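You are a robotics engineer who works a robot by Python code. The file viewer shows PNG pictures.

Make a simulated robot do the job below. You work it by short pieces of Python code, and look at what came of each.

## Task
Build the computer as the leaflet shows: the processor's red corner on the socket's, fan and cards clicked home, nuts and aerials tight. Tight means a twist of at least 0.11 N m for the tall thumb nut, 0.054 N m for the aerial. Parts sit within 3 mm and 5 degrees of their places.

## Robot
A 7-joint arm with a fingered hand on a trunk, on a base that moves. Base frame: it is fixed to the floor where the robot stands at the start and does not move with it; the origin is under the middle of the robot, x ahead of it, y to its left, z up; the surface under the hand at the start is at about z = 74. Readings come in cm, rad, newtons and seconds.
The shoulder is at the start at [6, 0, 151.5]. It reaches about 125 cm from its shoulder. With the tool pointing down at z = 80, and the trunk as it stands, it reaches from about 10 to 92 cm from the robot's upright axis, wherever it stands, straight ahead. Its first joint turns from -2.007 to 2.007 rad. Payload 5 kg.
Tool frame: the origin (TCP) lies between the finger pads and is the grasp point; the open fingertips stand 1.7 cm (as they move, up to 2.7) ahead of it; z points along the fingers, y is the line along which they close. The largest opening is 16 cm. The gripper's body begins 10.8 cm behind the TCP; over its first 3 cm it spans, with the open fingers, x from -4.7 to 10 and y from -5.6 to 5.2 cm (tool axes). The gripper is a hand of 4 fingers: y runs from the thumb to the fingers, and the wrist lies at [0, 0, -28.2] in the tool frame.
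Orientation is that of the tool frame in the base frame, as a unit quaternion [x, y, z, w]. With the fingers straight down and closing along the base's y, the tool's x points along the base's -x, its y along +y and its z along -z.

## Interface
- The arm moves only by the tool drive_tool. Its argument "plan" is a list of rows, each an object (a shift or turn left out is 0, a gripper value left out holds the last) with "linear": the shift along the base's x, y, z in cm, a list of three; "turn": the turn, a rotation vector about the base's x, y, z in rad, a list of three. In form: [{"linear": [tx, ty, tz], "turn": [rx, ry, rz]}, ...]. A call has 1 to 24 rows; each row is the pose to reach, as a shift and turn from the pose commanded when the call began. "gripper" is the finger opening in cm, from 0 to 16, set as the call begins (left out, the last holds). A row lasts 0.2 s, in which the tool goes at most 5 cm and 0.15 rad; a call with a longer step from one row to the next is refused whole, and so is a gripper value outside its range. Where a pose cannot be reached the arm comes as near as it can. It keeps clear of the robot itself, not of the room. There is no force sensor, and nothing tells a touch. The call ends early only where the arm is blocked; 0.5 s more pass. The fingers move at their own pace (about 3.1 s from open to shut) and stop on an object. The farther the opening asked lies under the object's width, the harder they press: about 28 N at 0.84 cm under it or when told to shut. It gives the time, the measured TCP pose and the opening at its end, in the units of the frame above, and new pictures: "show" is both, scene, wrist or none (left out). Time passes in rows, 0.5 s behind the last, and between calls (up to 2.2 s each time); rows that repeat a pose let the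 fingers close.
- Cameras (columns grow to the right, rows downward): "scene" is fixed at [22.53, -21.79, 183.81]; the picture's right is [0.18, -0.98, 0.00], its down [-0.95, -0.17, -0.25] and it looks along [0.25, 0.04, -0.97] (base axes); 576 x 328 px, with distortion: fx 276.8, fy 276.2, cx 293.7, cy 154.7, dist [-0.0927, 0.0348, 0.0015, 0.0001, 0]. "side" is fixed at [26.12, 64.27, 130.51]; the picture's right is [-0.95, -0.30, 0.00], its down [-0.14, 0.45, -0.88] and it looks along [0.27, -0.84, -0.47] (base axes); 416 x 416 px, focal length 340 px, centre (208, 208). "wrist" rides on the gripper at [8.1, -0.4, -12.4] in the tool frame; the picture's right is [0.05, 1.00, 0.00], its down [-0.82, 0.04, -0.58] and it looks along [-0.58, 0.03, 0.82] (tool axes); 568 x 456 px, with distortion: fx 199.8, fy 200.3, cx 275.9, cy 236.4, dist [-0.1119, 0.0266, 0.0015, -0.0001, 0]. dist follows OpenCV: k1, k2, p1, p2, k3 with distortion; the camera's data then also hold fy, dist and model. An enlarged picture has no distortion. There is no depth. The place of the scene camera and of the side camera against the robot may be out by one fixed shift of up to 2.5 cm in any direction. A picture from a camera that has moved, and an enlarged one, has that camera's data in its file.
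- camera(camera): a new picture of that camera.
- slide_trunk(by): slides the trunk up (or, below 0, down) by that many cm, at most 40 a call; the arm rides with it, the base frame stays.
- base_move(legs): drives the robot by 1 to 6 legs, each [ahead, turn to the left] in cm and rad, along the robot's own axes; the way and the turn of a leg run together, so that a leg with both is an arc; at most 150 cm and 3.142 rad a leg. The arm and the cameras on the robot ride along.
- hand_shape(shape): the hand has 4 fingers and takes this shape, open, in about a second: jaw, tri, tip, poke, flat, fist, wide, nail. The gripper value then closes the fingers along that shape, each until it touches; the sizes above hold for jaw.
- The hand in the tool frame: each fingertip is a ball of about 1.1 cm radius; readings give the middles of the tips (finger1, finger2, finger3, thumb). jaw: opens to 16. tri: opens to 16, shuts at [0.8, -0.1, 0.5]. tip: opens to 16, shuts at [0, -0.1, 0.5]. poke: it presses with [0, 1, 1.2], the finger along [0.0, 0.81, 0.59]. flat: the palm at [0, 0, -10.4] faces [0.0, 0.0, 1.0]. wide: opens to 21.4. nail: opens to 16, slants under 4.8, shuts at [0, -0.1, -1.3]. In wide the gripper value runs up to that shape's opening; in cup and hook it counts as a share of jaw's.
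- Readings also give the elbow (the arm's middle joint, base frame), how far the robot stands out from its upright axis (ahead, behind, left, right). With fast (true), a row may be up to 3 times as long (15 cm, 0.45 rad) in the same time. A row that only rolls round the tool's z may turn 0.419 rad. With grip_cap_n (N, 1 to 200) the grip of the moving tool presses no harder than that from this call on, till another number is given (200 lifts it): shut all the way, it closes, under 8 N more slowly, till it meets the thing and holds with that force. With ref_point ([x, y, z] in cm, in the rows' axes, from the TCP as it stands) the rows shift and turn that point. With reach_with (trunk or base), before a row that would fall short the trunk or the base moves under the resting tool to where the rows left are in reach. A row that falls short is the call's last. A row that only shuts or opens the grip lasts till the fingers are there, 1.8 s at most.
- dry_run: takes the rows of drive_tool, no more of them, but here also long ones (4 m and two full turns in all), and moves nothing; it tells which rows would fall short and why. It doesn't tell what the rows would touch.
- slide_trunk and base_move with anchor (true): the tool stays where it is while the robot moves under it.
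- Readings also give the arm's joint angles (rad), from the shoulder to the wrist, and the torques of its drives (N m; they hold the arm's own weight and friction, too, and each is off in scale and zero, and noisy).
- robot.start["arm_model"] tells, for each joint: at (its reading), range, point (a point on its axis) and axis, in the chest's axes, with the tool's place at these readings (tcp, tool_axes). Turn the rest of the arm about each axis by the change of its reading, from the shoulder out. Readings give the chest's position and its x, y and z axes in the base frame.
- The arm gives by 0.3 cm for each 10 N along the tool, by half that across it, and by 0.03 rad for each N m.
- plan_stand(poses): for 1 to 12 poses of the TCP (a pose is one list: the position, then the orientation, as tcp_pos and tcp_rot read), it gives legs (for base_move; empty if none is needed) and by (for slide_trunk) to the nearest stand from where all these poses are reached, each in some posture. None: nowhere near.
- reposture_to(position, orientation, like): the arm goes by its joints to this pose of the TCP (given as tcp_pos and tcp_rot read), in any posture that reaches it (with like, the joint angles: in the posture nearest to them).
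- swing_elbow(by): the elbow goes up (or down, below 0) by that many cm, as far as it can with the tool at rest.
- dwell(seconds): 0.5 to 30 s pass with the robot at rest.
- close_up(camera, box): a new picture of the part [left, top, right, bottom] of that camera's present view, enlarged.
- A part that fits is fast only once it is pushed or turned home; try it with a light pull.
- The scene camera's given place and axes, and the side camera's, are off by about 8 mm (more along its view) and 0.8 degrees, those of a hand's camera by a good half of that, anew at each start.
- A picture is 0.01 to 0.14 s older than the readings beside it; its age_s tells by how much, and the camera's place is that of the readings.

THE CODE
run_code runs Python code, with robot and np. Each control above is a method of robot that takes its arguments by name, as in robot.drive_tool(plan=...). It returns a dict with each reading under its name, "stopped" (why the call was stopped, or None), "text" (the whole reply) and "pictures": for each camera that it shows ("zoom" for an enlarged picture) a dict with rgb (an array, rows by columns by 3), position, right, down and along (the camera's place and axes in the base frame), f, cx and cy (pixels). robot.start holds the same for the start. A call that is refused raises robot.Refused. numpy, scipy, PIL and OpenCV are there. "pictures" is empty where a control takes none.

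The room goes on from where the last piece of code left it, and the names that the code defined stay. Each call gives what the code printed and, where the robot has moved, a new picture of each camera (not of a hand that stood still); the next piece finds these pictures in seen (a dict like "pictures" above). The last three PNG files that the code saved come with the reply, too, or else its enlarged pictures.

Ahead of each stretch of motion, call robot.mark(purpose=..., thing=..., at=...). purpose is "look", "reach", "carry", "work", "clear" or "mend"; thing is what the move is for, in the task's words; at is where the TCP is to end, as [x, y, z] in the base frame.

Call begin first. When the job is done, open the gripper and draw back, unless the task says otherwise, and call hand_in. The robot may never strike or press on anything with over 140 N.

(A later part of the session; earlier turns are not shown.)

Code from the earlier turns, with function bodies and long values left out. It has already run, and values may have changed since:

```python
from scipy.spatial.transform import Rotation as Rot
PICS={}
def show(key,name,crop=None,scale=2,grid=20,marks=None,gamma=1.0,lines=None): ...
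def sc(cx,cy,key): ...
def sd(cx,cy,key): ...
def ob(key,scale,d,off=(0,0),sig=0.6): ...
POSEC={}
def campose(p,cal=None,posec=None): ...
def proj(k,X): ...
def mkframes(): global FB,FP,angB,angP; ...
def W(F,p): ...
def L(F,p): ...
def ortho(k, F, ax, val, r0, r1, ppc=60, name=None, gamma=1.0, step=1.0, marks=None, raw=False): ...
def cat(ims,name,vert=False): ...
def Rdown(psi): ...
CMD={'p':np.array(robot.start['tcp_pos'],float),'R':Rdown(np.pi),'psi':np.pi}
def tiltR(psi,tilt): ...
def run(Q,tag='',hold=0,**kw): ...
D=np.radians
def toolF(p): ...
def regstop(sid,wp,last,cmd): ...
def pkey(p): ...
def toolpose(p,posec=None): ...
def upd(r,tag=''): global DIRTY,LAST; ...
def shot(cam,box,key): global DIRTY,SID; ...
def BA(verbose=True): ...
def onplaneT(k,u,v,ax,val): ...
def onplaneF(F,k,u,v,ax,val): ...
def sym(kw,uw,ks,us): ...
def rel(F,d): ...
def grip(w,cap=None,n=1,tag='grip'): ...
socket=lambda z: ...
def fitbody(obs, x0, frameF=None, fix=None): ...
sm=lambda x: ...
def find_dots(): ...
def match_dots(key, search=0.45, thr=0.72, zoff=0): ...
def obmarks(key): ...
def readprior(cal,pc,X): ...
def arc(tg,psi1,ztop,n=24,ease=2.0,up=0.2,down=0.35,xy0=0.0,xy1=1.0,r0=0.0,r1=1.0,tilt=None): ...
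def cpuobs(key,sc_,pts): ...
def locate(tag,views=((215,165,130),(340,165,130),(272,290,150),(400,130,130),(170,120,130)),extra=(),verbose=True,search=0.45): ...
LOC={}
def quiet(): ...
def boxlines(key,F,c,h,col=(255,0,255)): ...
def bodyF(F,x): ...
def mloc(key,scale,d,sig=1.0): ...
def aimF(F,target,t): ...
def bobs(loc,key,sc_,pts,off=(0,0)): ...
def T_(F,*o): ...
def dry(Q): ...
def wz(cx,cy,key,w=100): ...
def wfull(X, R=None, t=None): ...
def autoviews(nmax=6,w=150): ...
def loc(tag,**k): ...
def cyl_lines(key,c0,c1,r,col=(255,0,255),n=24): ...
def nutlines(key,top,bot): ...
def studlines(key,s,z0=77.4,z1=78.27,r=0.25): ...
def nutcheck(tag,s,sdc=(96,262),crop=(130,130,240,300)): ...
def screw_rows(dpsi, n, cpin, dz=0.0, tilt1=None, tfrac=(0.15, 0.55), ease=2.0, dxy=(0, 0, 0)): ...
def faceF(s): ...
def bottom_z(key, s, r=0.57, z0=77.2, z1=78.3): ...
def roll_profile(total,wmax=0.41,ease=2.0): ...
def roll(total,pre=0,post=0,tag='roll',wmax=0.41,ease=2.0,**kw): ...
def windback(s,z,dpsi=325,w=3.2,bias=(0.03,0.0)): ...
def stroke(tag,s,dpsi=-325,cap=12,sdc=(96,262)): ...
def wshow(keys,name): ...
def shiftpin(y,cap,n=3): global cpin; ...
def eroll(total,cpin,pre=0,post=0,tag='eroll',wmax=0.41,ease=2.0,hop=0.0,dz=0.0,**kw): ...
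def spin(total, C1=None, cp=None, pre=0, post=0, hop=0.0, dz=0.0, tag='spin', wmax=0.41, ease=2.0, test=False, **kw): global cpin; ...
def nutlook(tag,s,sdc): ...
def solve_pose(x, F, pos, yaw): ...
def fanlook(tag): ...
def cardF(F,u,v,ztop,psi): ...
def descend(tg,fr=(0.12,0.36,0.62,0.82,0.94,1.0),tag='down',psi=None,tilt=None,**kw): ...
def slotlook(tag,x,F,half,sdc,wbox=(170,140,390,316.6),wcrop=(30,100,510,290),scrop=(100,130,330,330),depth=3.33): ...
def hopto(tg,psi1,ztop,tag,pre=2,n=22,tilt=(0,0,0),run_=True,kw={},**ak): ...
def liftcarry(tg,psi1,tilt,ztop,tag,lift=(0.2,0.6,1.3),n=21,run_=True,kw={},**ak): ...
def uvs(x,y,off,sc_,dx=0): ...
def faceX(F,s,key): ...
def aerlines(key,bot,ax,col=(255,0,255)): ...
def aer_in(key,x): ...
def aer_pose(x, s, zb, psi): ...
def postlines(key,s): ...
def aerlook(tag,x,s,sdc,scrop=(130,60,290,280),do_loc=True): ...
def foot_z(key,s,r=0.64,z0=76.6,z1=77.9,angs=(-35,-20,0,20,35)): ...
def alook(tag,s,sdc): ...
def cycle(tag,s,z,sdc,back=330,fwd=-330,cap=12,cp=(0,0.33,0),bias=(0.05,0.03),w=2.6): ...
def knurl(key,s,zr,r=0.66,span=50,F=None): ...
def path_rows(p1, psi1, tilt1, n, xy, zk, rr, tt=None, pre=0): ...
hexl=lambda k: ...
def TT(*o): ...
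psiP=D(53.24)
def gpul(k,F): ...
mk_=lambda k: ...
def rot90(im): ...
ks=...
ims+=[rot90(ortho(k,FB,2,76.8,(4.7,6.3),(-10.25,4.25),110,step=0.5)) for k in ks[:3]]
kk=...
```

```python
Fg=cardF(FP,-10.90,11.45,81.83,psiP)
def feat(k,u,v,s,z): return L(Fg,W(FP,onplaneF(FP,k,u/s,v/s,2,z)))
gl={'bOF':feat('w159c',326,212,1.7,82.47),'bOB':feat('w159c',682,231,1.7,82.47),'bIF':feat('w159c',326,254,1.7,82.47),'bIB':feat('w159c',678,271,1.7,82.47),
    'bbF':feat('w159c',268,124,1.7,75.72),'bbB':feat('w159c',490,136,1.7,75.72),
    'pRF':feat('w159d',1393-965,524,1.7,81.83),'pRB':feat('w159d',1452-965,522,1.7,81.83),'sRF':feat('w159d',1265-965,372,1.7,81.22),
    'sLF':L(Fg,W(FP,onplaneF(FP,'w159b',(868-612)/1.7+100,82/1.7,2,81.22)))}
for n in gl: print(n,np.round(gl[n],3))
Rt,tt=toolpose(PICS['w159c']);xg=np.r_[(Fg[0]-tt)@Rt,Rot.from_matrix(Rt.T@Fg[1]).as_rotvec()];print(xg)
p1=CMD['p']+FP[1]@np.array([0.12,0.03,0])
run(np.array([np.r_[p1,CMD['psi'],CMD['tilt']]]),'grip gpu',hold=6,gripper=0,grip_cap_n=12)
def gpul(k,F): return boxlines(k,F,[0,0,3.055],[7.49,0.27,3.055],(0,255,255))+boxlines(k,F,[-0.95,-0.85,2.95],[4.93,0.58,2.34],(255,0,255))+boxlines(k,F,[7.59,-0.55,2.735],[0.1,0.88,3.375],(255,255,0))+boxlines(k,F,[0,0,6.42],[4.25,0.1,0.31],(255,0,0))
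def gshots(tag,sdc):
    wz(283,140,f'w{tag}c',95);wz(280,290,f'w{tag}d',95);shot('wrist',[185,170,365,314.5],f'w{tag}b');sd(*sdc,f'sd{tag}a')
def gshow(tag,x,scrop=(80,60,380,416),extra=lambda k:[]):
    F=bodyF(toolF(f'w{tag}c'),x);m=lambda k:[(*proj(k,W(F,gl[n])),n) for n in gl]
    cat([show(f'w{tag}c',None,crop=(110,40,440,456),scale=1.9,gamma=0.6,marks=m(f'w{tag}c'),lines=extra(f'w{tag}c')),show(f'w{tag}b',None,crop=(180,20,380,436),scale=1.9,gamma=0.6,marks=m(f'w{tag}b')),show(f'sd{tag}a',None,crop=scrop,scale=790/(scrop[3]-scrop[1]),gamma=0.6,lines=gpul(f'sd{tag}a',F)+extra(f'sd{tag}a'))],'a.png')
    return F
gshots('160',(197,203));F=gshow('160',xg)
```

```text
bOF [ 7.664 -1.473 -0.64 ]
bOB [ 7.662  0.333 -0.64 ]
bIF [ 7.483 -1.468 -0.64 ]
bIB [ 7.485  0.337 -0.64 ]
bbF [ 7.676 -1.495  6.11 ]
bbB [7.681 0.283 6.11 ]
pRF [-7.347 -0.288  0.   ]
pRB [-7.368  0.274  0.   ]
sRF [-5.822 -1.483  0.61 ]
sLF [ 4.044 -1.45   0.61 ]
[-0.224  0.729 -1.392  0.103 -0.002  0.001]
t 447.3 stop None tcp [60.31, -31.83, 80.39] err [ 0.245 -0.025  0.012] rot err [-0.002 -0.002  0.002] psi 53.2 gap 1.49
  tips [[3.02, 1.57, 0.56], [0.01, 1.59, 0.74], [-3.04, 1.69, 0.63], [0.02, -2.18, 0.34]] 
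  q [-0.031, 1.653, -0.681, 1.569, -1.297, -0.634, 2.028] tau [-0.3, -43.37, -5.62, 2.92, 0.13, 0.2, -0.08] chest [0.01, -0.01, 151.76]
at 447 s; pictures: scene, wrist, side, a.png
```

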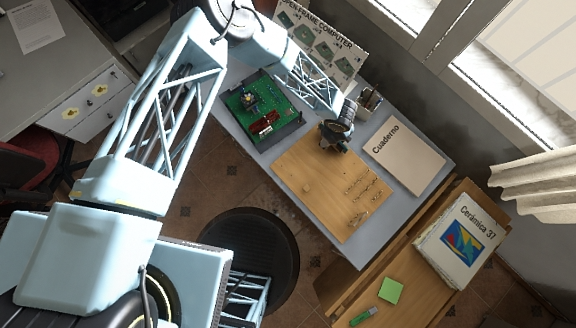

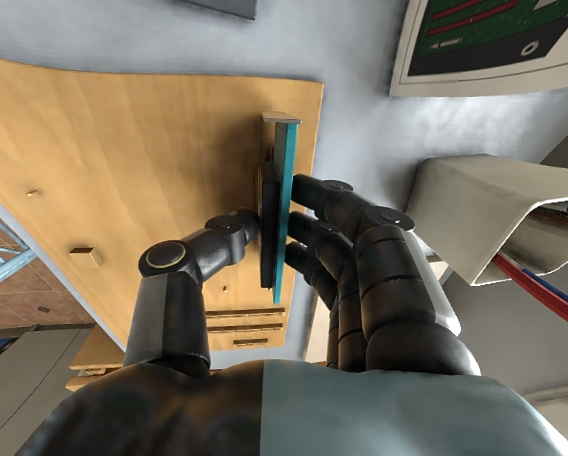

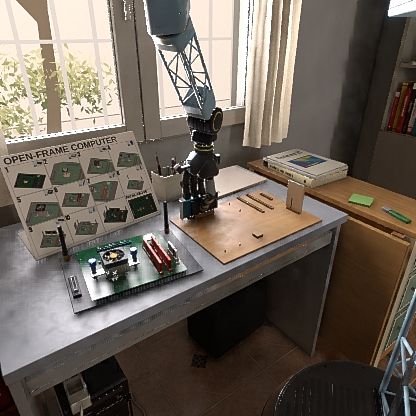

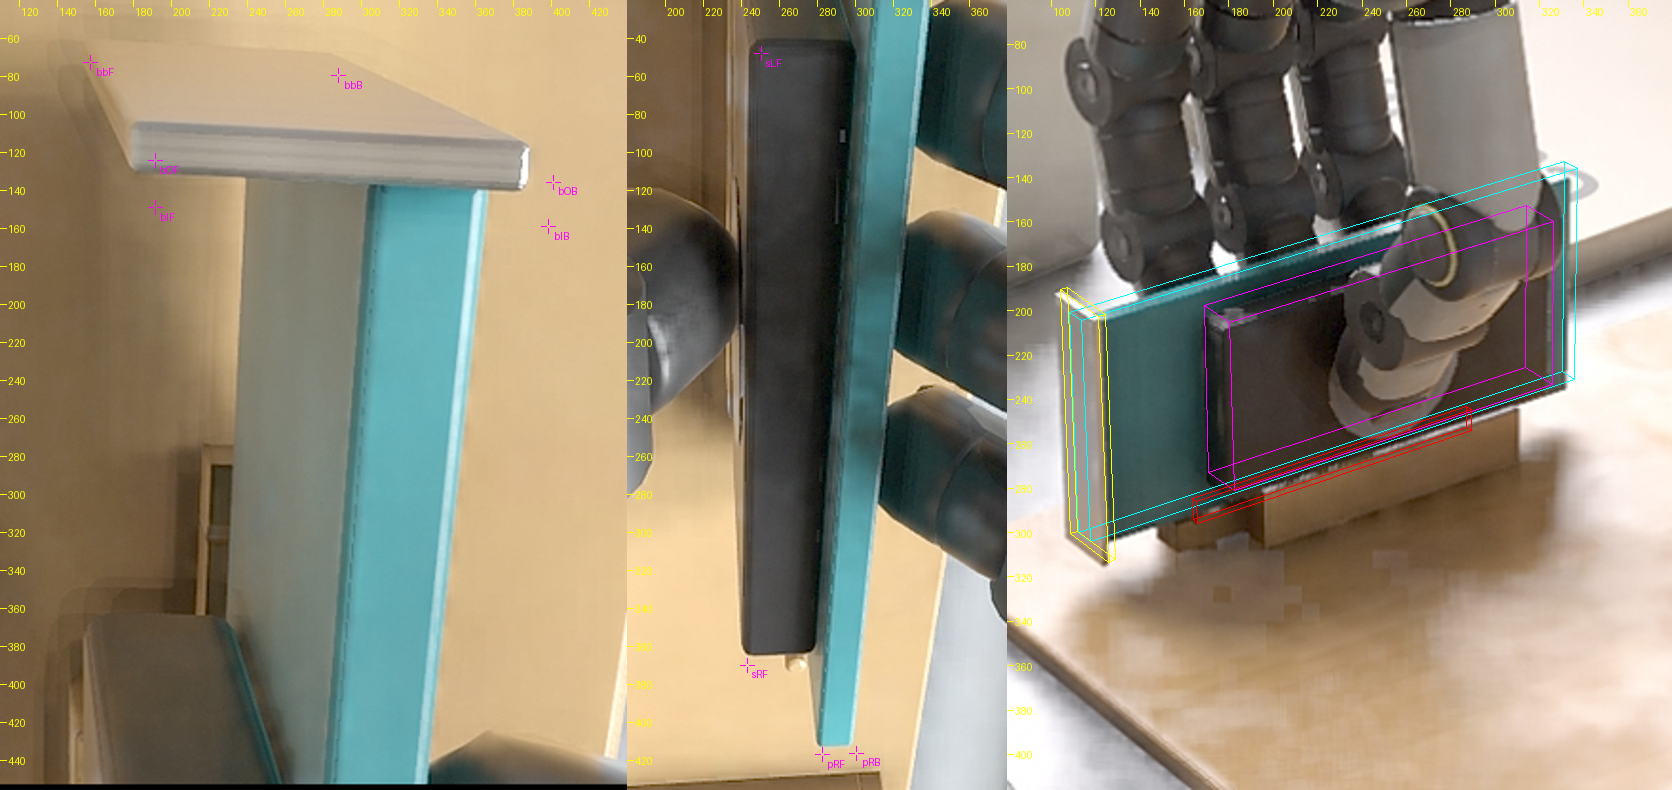

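```python
O=bobs(gl,'w160c',1.9,{'bOF':(130,122),'bOB':(530,143),'bIF':(131,170),'bIB':(527,190),'bbF':(80,42),'bbB':(328,53)},(110,40))+bobs(gl,'w160b',1.9,{'sLF':(752-627,39),'sRF':(743-627,655),'pRF':(819-627,746),'pRB':(851-627,745)},(180,20))
xg,r=fitbody(O,xg);print(xg,np.round(r,1))
psiB=D(46.3)
p,ps,tl=solve_pose(xg,FB,[-1.995,8.01,84.25],psiB);print(p,np.degrees(ps),tl)
Q=path_rows(p,ps,tl,24,(4,20),[(11,93.3),(15,93.3),(24,p[2])],(5,18))
A=np.array([[7.7,0.33,6.1],[7.7,-1.5,6.1],[4.3,0,6.73],[-4.3,0,6.73],[-5.9,-1.45,5.3],[-7.5,0,6.1]])
for q in Q:
    F=bodyF((q[:3],tiltR(q[3],q[4:])),xg);print(np.round(L(FB,q[:3]),1),np.round(L(FB,W(F,A[1])),1),np.round(L(FB,W(F,A[5])),1))
dry(Q)
```

```text
[-0.088  0.636 -1.322  0.098 -0.003 -0.001] [ 0.4  0.3  0.   0.4  0.  -0.  -0.5 -0.5 -0.1 -0.7  0.1  0.4  0.1 -0.4 -0.3  0.5 -0.5 -0.   0.9 -0. ]
[76.525 -3.936 82.872] 46.251556036421974 [-0.098  0.003  0.   ]
24 rows; max step 2.92 cm 0.010 rad
[29.4 14.9 80.7] [22.  13.  75.9] [36.9 16.3 76. ]
[29.4 14.9 81.5] [22.  13.  76.8] [36.9 16.3 76.8]
[29.4 14.9 82.7] [22. 13. 78.] [36.9 16.3 78. ]
[29.4 14.9 84.3] [22.  13.  79.5] [36.9 16.3 79.6]
[28.8 14.7 86. ] [21.4 12.8 81.2] [36.3 16.2 81.3]
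[27.6 14.4 87.7] [20.2 12.6 83. ] [35.1 15.8 83. ]
[25.8 14.  89.4] [18.4 12.2 84.7] [33.3 15.3 84.7]
[23.4 13.4 90.9] [15.9 11.7 86.2] [30.9 14.7 86.2]
[20.9 12.9 92.2] [13.5 11.2 87.4] [28.5 14.  87.5]
[18.5 12.3 93. ] [11.  10.7 88.3] [26.1 13.4 88.3]
[16.1 11.7 93.3] [ 8.6 10.3 88.6] [23.6 12.8 88.6]
[13.7 11.2 93.3] [ 6.1  9.8 88.6] [21.2 12.1 88.6]
[11.2 10.6 93.3] [ 3.7  9.3 88.6] [18.8 11.5 88.6]
[ 8.8 10.1 93.3] [ 1.3  8.8 88.6] [16.4 10.8 88.6]
[ 6.4  9.5 93.3] [-1.2  8.3 88.6] [14.  10.2 88.6]
[ 4.   8.9 92.9] [-3.6  7.8 88.2] [11.6  9.5 88.2]
[ 1.5  8.4 92. ] [-6.1  7.3 87.3] [ 9.1  8.9 87.3]
[-0.3  7.9 90.6] [-7.9  6.9 85.9] [ 7.3  8.4 85.9]
[-1.5  7.6 89. ] [-9.1  6.7 84.2] [ 6.1  8.2 84.2]
[-2.1  7.5 87.2] [-9.7  6.5 82.5] [ 5.5  8.  82.5]
[-2.1  7.5 85.6] [-9.7  6.5 80.9] [ 5.5  8.  80.9]
[-2.1  7.5 84.2] [-9.7  6.5 79.5] [ 5.5  8.  79.5]
[-2.1  7.5 83.2] [-9.7  6.5 78.5] [ 5.5  8.  78.5]
[-2.1  7.5 82.9] [-9.7  6.5 78.1] [ 5.5  8.  78.2]
every row is in reach
at 447 s; pictures: scene, wrist, side
```

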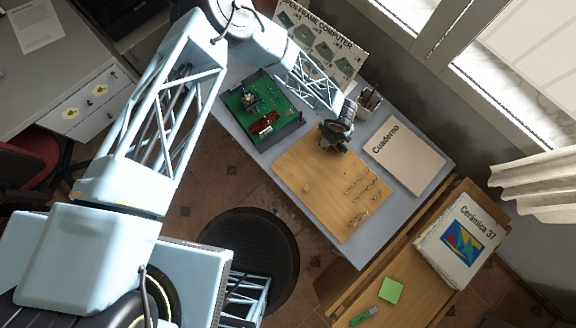

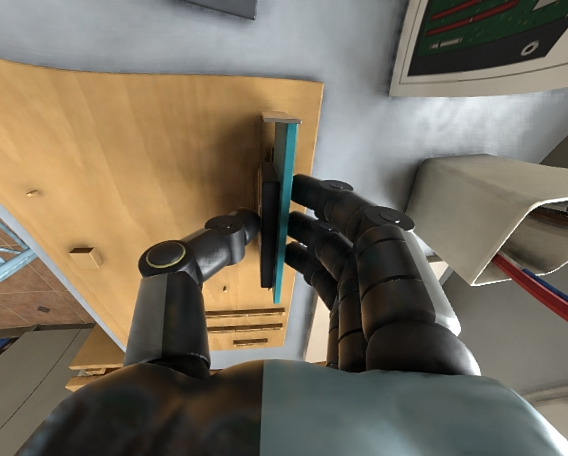

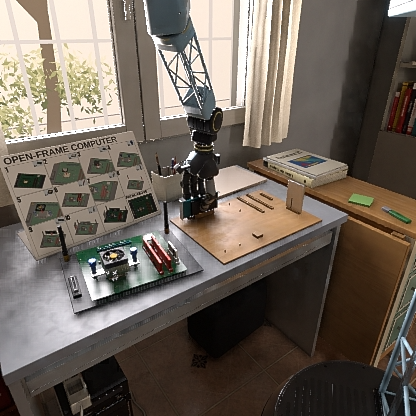

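```python
robot.mark(purpose='carry',thing='graphics card',at=[float(x) for x in p-[0,0,1.3]])
run(Q,'carry gpu')
R,t=loc('w161');gshots('161',(115,240))
def slotl(k): return boxlines(k,FB,[-1.995,8.01,76.4],[4.905,0.5,0.4],(255,128,0))
F=gshow('161',xg,scrop=(20,60,400,400),extra=slotl)
def tongue(F): print('tongue ends',L(FB,W(F,[4.3,0,6.73])),L(FB,W(F,[-4.3,0,6.73])),'mid',L(FB,W(F,[0,0,6.73])),'rot',np.round(Rot.from_matrix(F[1]@Rdown(psiB).T).as_rotvec()@FB[1],4))
tongue(F)
```

```text
t 452.5 stop None tcp [76.85, -4.12, 82.84] err [ 0.325 -0.184 -0.032] rot err [ 0.001  0.002 -0.003] psi 46.3 gap 1.43
  tips [[3.02, 1.57, 0.56], [-0.03, 1.61, 0.68], [-3.03, 1.57, 0.63], [-0.01, -2.09, 0.41]] 
  q [-0.435, 1.635, -0.698, 1.36, -1.695, -0.611, 3.002] tau [-0.85, -50.91, -5.07, 0.91, 0.04, 0.41, -0.06] chest [-0.0, -0.06, 152.22]
locate 46 dots rms 0.50 B: [-2.046  7.675 82.872] true-cmd [0.042 0.168 0.   ] rot(B axes, mrad) [-2.5  1.4 -1.9] corr [-0.043  0.103  0.051 -0.001  0.     0.001]
tongue ends [-6.26   8.173 77.525] [ 2.34   8.156 77.513] mid [-1.96   8.165 77.519] rot [-0.003  0.001 -0.002]
at 452 s; pictures: scene, wrist, side, a.png
```

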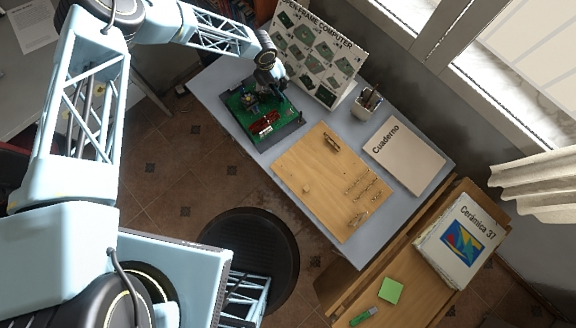

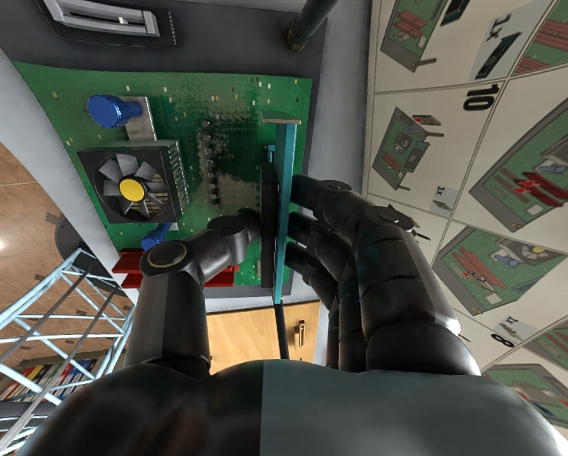

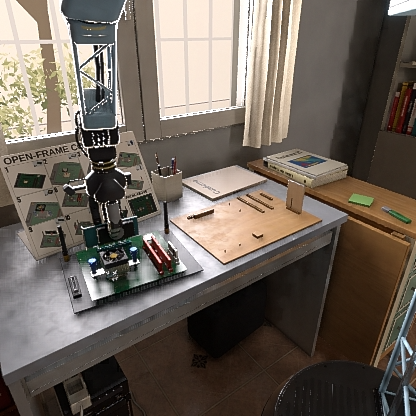

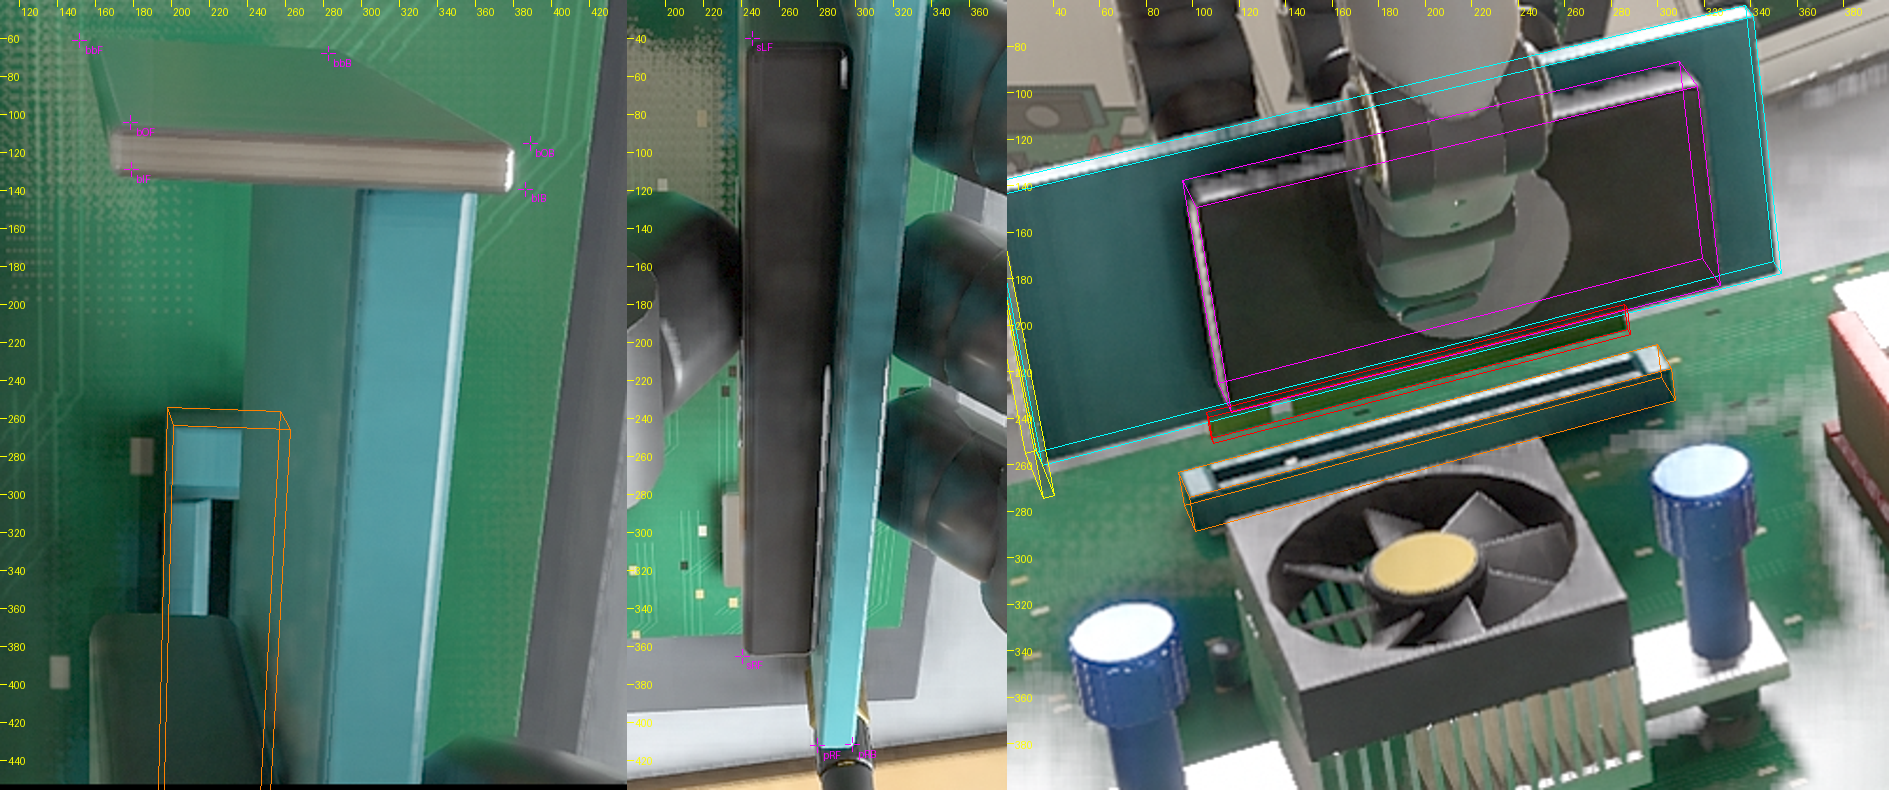

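```python
O=bobs(gl,'w161c',1.9,{'bOF':(112,126),'bOB':(516,146),'bIF':(114,174),'bIB':(511,192),'bbF':(89,42),'bbB':(337,52)},(110,40))+bobs(gl,'w161b',1.9,{'sLF':(747-627,43),'sRF':(743-627,654),'pRF':(820-627,748),'pRB':(853-627,747)},(180,20))
xg2,r=fitbody(O,xg);print(xg2,np.round(r,1))
F=bodyF(toolF('w161c'),xg2);tongue(F)
o1=ortho('sd161a',FB,1,8.1,(-7.5,3.5),(75.5,79),160,step=0.5,gamma=0.6)
cat([o1,show('sd161a',None,crop=(80,185,330,300),scale=7,gamma=0.6,lines=gpul('sd161a',F)+slotl('sd161a'))],'a.png',vert=True)
```

```text
[-0.095  0.612 -1.371  0.078  0.    -0.006] [ 0.2  0.3 -0.4  0.1 -0.4  0.1  0.3 -0.1 -0.4 -0.6  0.4  0.4  0.9 -1.4  0.2  1.3 -0.7 -0.4  0.3 -0.1]
tongue ends [-6.273  8.261 77.584] [ 2.327  8.29  77.548] mid [-1.973  8.276 77.566] rot [0.018 0.004 0.003]
at 452 s; pictures: a.png
```

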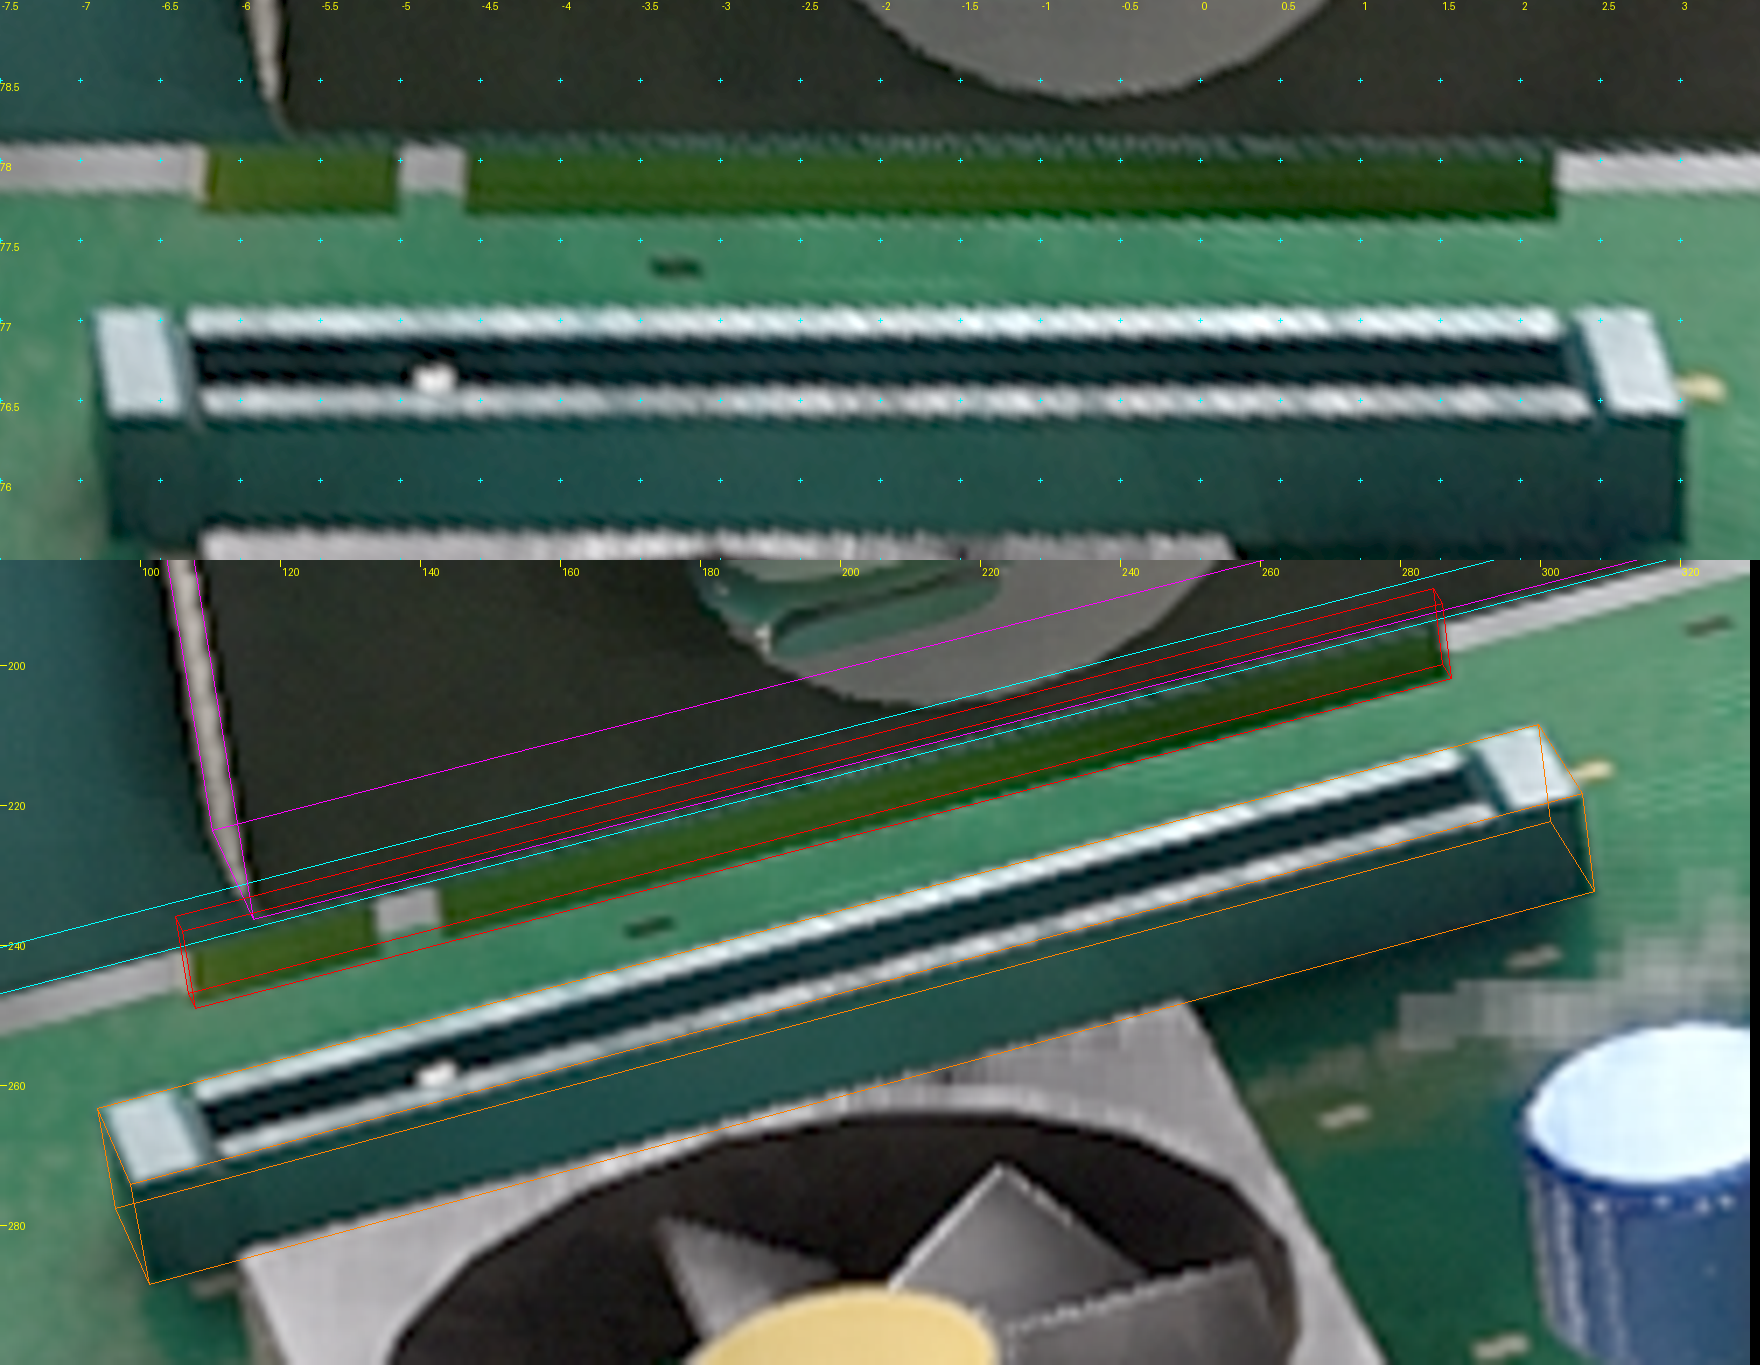

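```python
p,ps,tl=solve_pose(xg2,FB,[-1.995,8.01,77.0+6.73],psiB);off=t-CMD['p'];p=p-off*[1,1,0];print((p-CMD['p'])@FB[1],np.degrees(ps),tl)
descend(p,fr=(0.15,0.5,0.85,1.0),psi=ps+0.002,tilt=tl,tag='gpu near')
R,t=loc('w162');gshots('162',(115,240))
F=gshow('162',xg2,scrop=(20,60,400,400),extra=slotl);tongue(F)
```

```text
[-0.047 -0.168 -0.556] 45.958128817916695 [-0.078  0.     0.   ]
t 453.7 stop None tcp [76.65, -3.81, 82.2] err [ 0.215 -0.024 -0.116] rot err [-0.    -0.002 -0.   ] psi 46.1 gap 1.43
  tips [[3.02, 1.57, 0.56], [-0.03, 1.61, 0.68], [-3.03, 1.57, 0.63], [-0.01, -2.09, 0.41]] 
  q [-0.515, 1.723, -0.843, 1.344, -1.555, -0.754, 3.009] tau [-1.14, -48.17, -8.34, 2.08, -0.02, 0.38, -0.09] chest [0.03, -0.05, 151.81]
locate 37 dots rms 0.57 B: [-2.177  7.297 82.193] true-cmd [-0.042 -0.042 -0.123] rot(B axes, mrad) [-0.1  2.6  0.6] corr [-0.114  0.043 -0.028 -0.     0.001 -0.001]
tongue ends [-6.394  7.788 76.888] [ 2.206  7.81  76.866] mid [-2.094  7.799 76.877] rot [-0.     0.003  0.003]
at 454 s; pictures: scene, wrist, side, a.png
```

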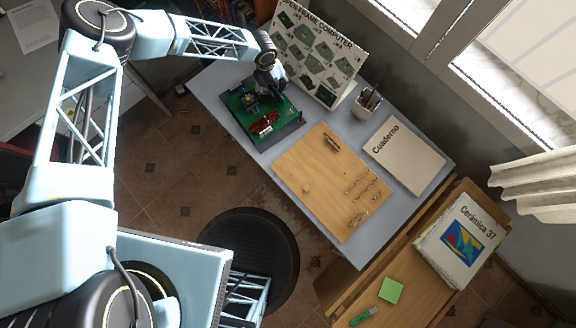

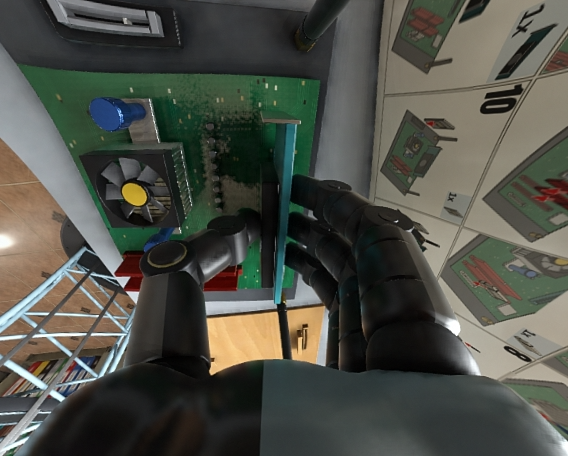

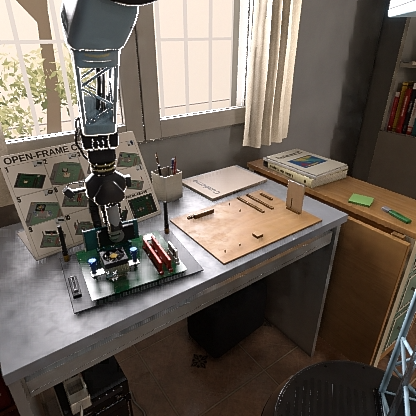

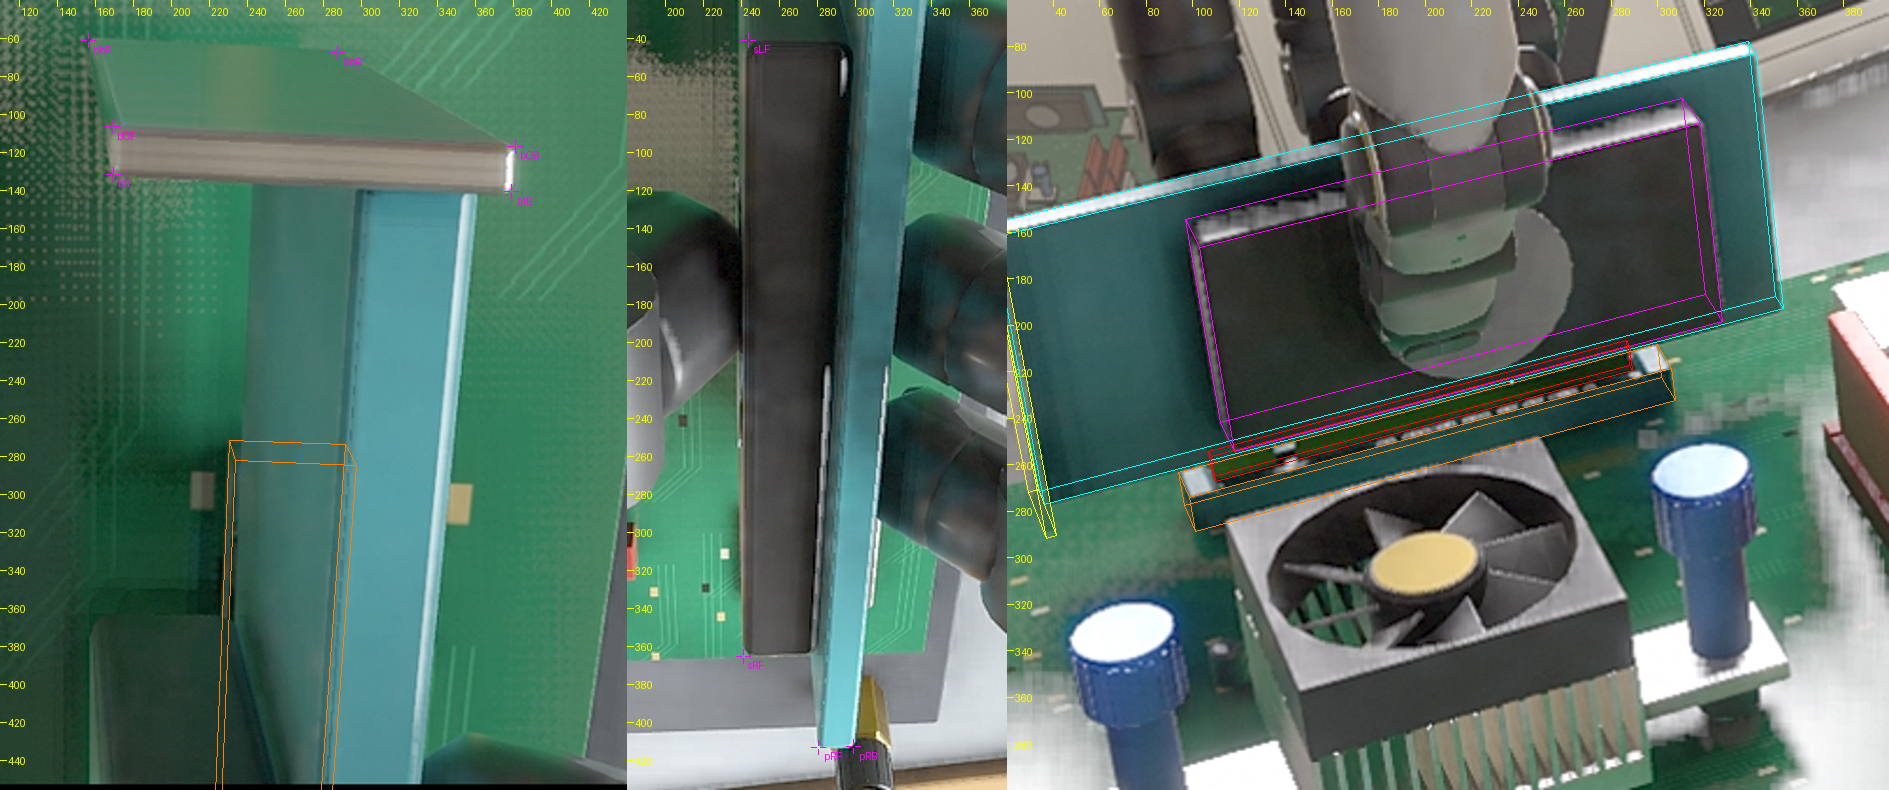

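```python
Q=np.array([np.r_[rel(FB,d),CMD['psi'],CMD['tilt']] for d in [(0.06,0.13,0.02),(0.11,0.25,0.02),(0.11,0.25,-0.03),(0.11,0.24,-0.18),(0.11,0.23,-0.36),(0.11,0.22,-0.5)]])
run(Q,'gpu in')
R,t=loc('w163');gshots('163',(115,240))
F=gshow('163',xg2,scrop=(20,60,400,400),extra=slotl);tongue(F)
ortho('sd163a',FB,1,7.75,(-10,6),(75.5,79),110,step=0.5,gamma=0.5,name='b.png')
```

```text
t 455.2 stop None tcp [76.64, -3.89, 82.05] err [0.122 0.127 0.234] rot err [ 0.003 -0.003 -0.   ] psi 46.1 gap 1.43
  tips [[2.97, 1.57, 0.57], [-0.03, 1.61, 0.68], [-3.03, 1.57, 0.63], [-0.01, -2.09, 0.41]] 
  q [-0.503, 1.724, -0.833, 1.333, -1.562, -0.744, 3.009] tau [-1.16, -46.0, -6.29, 1.03, 0.27, 0.3, -0.25] chest [0.08, 0.02, 152.01]
locate 35 dots rms 0.59 B: [-2.032  7.517 82.049] true-cmd [-0.007 -0.042  0.233] rot(B axes, mrad) [0.5 3.8 0.2] corr [ 0.143 -0.002 -0.02  -0.    -0.     0.001]
tongue ends [-6.255  8.014 76.749] [ 2.345  8.032 76.717] mid [-1.955  8.023 76.733] rot [0.001 0.004 0.002]
at 455 s; pictures: scene, wrist, side, a.png, b.png
```

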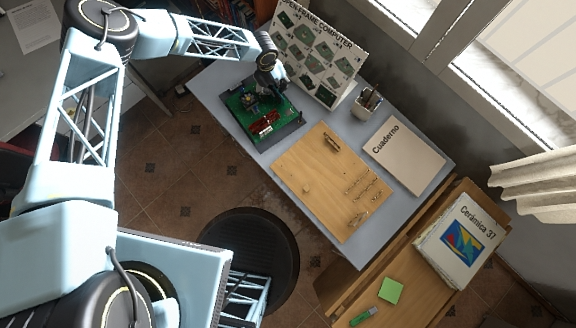

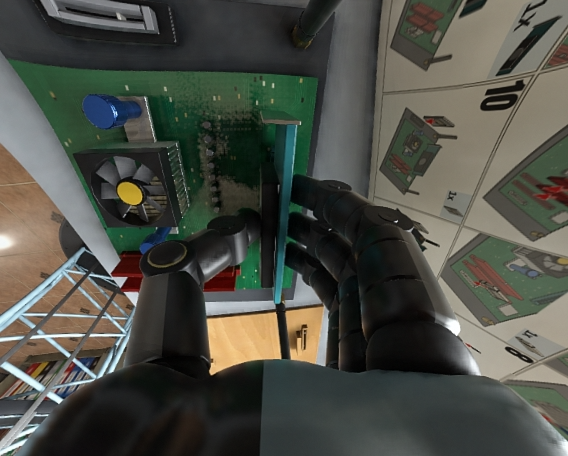

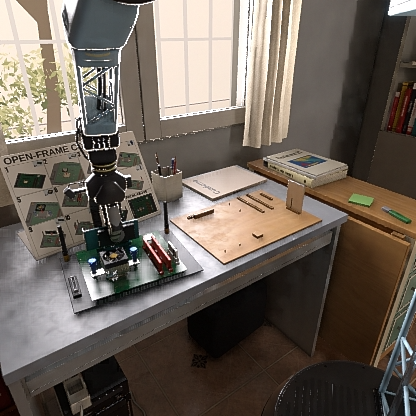

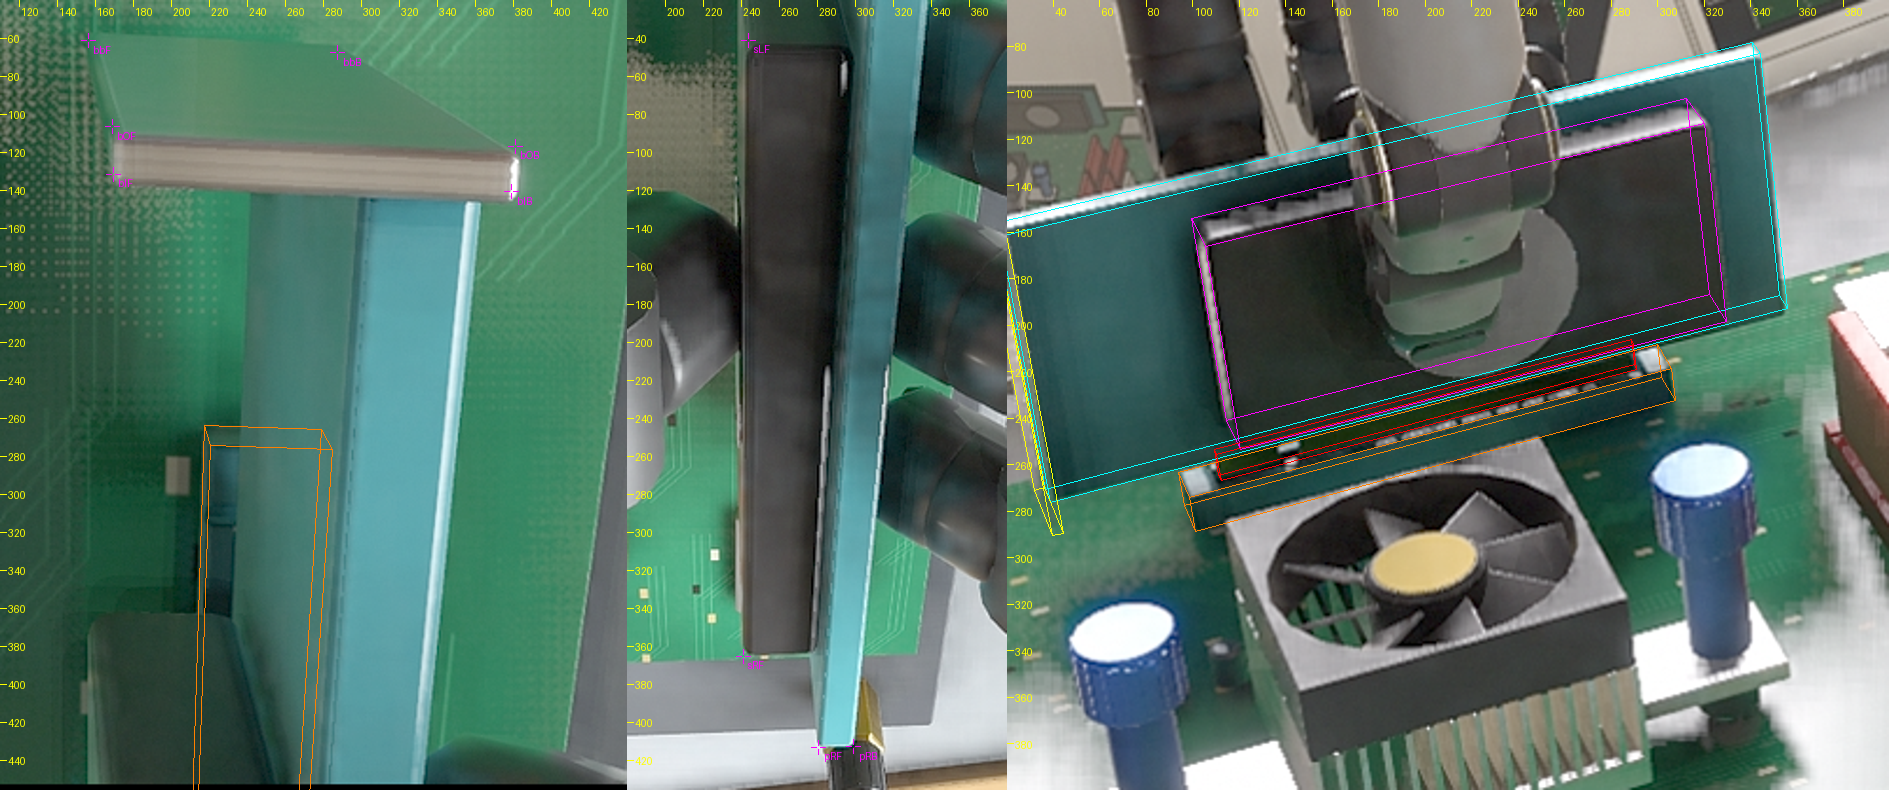

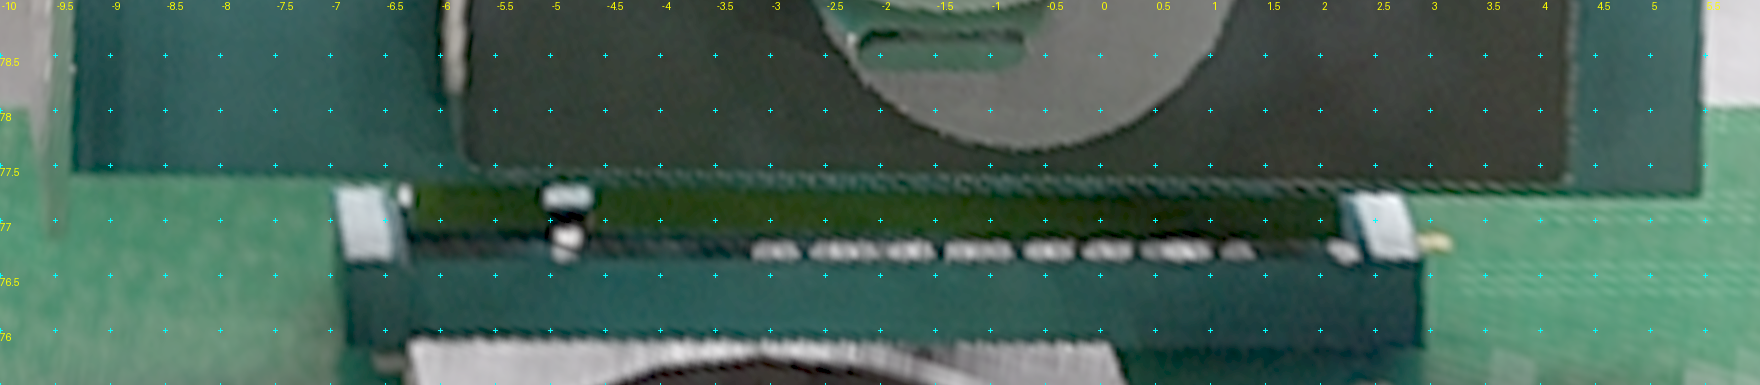

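```python
O=bobs(gl,'w163c',1.9,{'bOF':(113,136),'bOB':(520,154),'bIF':(114,184),'bIB':(515,202),'bbF':(88,34),'bbB':(336,44)},(110,40))+bobs(gl,'w163b',1.9,{'sLF':(748-627,46),'sRF':(744-627,652),'pRF':(821-627,746),'pRB':(853-627,744)},(180,20))
xg3,r=fitbody(O,xg2);print(xg3,np.round(r,1))
F=bodyF(toolF('w163c'),xg3);tongue(F)
sc(255,85,'sc163a')
cat([ortho(k,FB,1,7.9,(-7.5,3.5),(76,78.2),160,step=0.5,gamma=0.45) for k in('sd161a','sd162a','sd163a')],'a.png',vert=True)
cat([ortho('w163c',FB,2,76.8,(-8,-5),(7,9),300,step=0.25,gamma=0.5),ortho('w159c',FP,2,75.63,(-10.9-6.005,-10.9-3.005),(10.44,12.44),300,step=0.25,gamma=0.5)],'b.png')
```

```text
[-0.113  0.622 -1.391  0.08   0.012 -0.007] [ 0.1  0.2 -0.4  0.6 -0.   0.   0.1 -0.6 -0.9 -0.5  0.9  0.4  0.6 -1.1  0.1  1.4 -0.8 -0.8  0.6 -0.1]
tongue ends [-6.314  8.001 76.82 ] [ 2.285  8.03  76.688] mid [-2.015  8.015 76.754] rot [-0.002  0.015  0.003]
at 455 s; pictures: a.png, b.png
```

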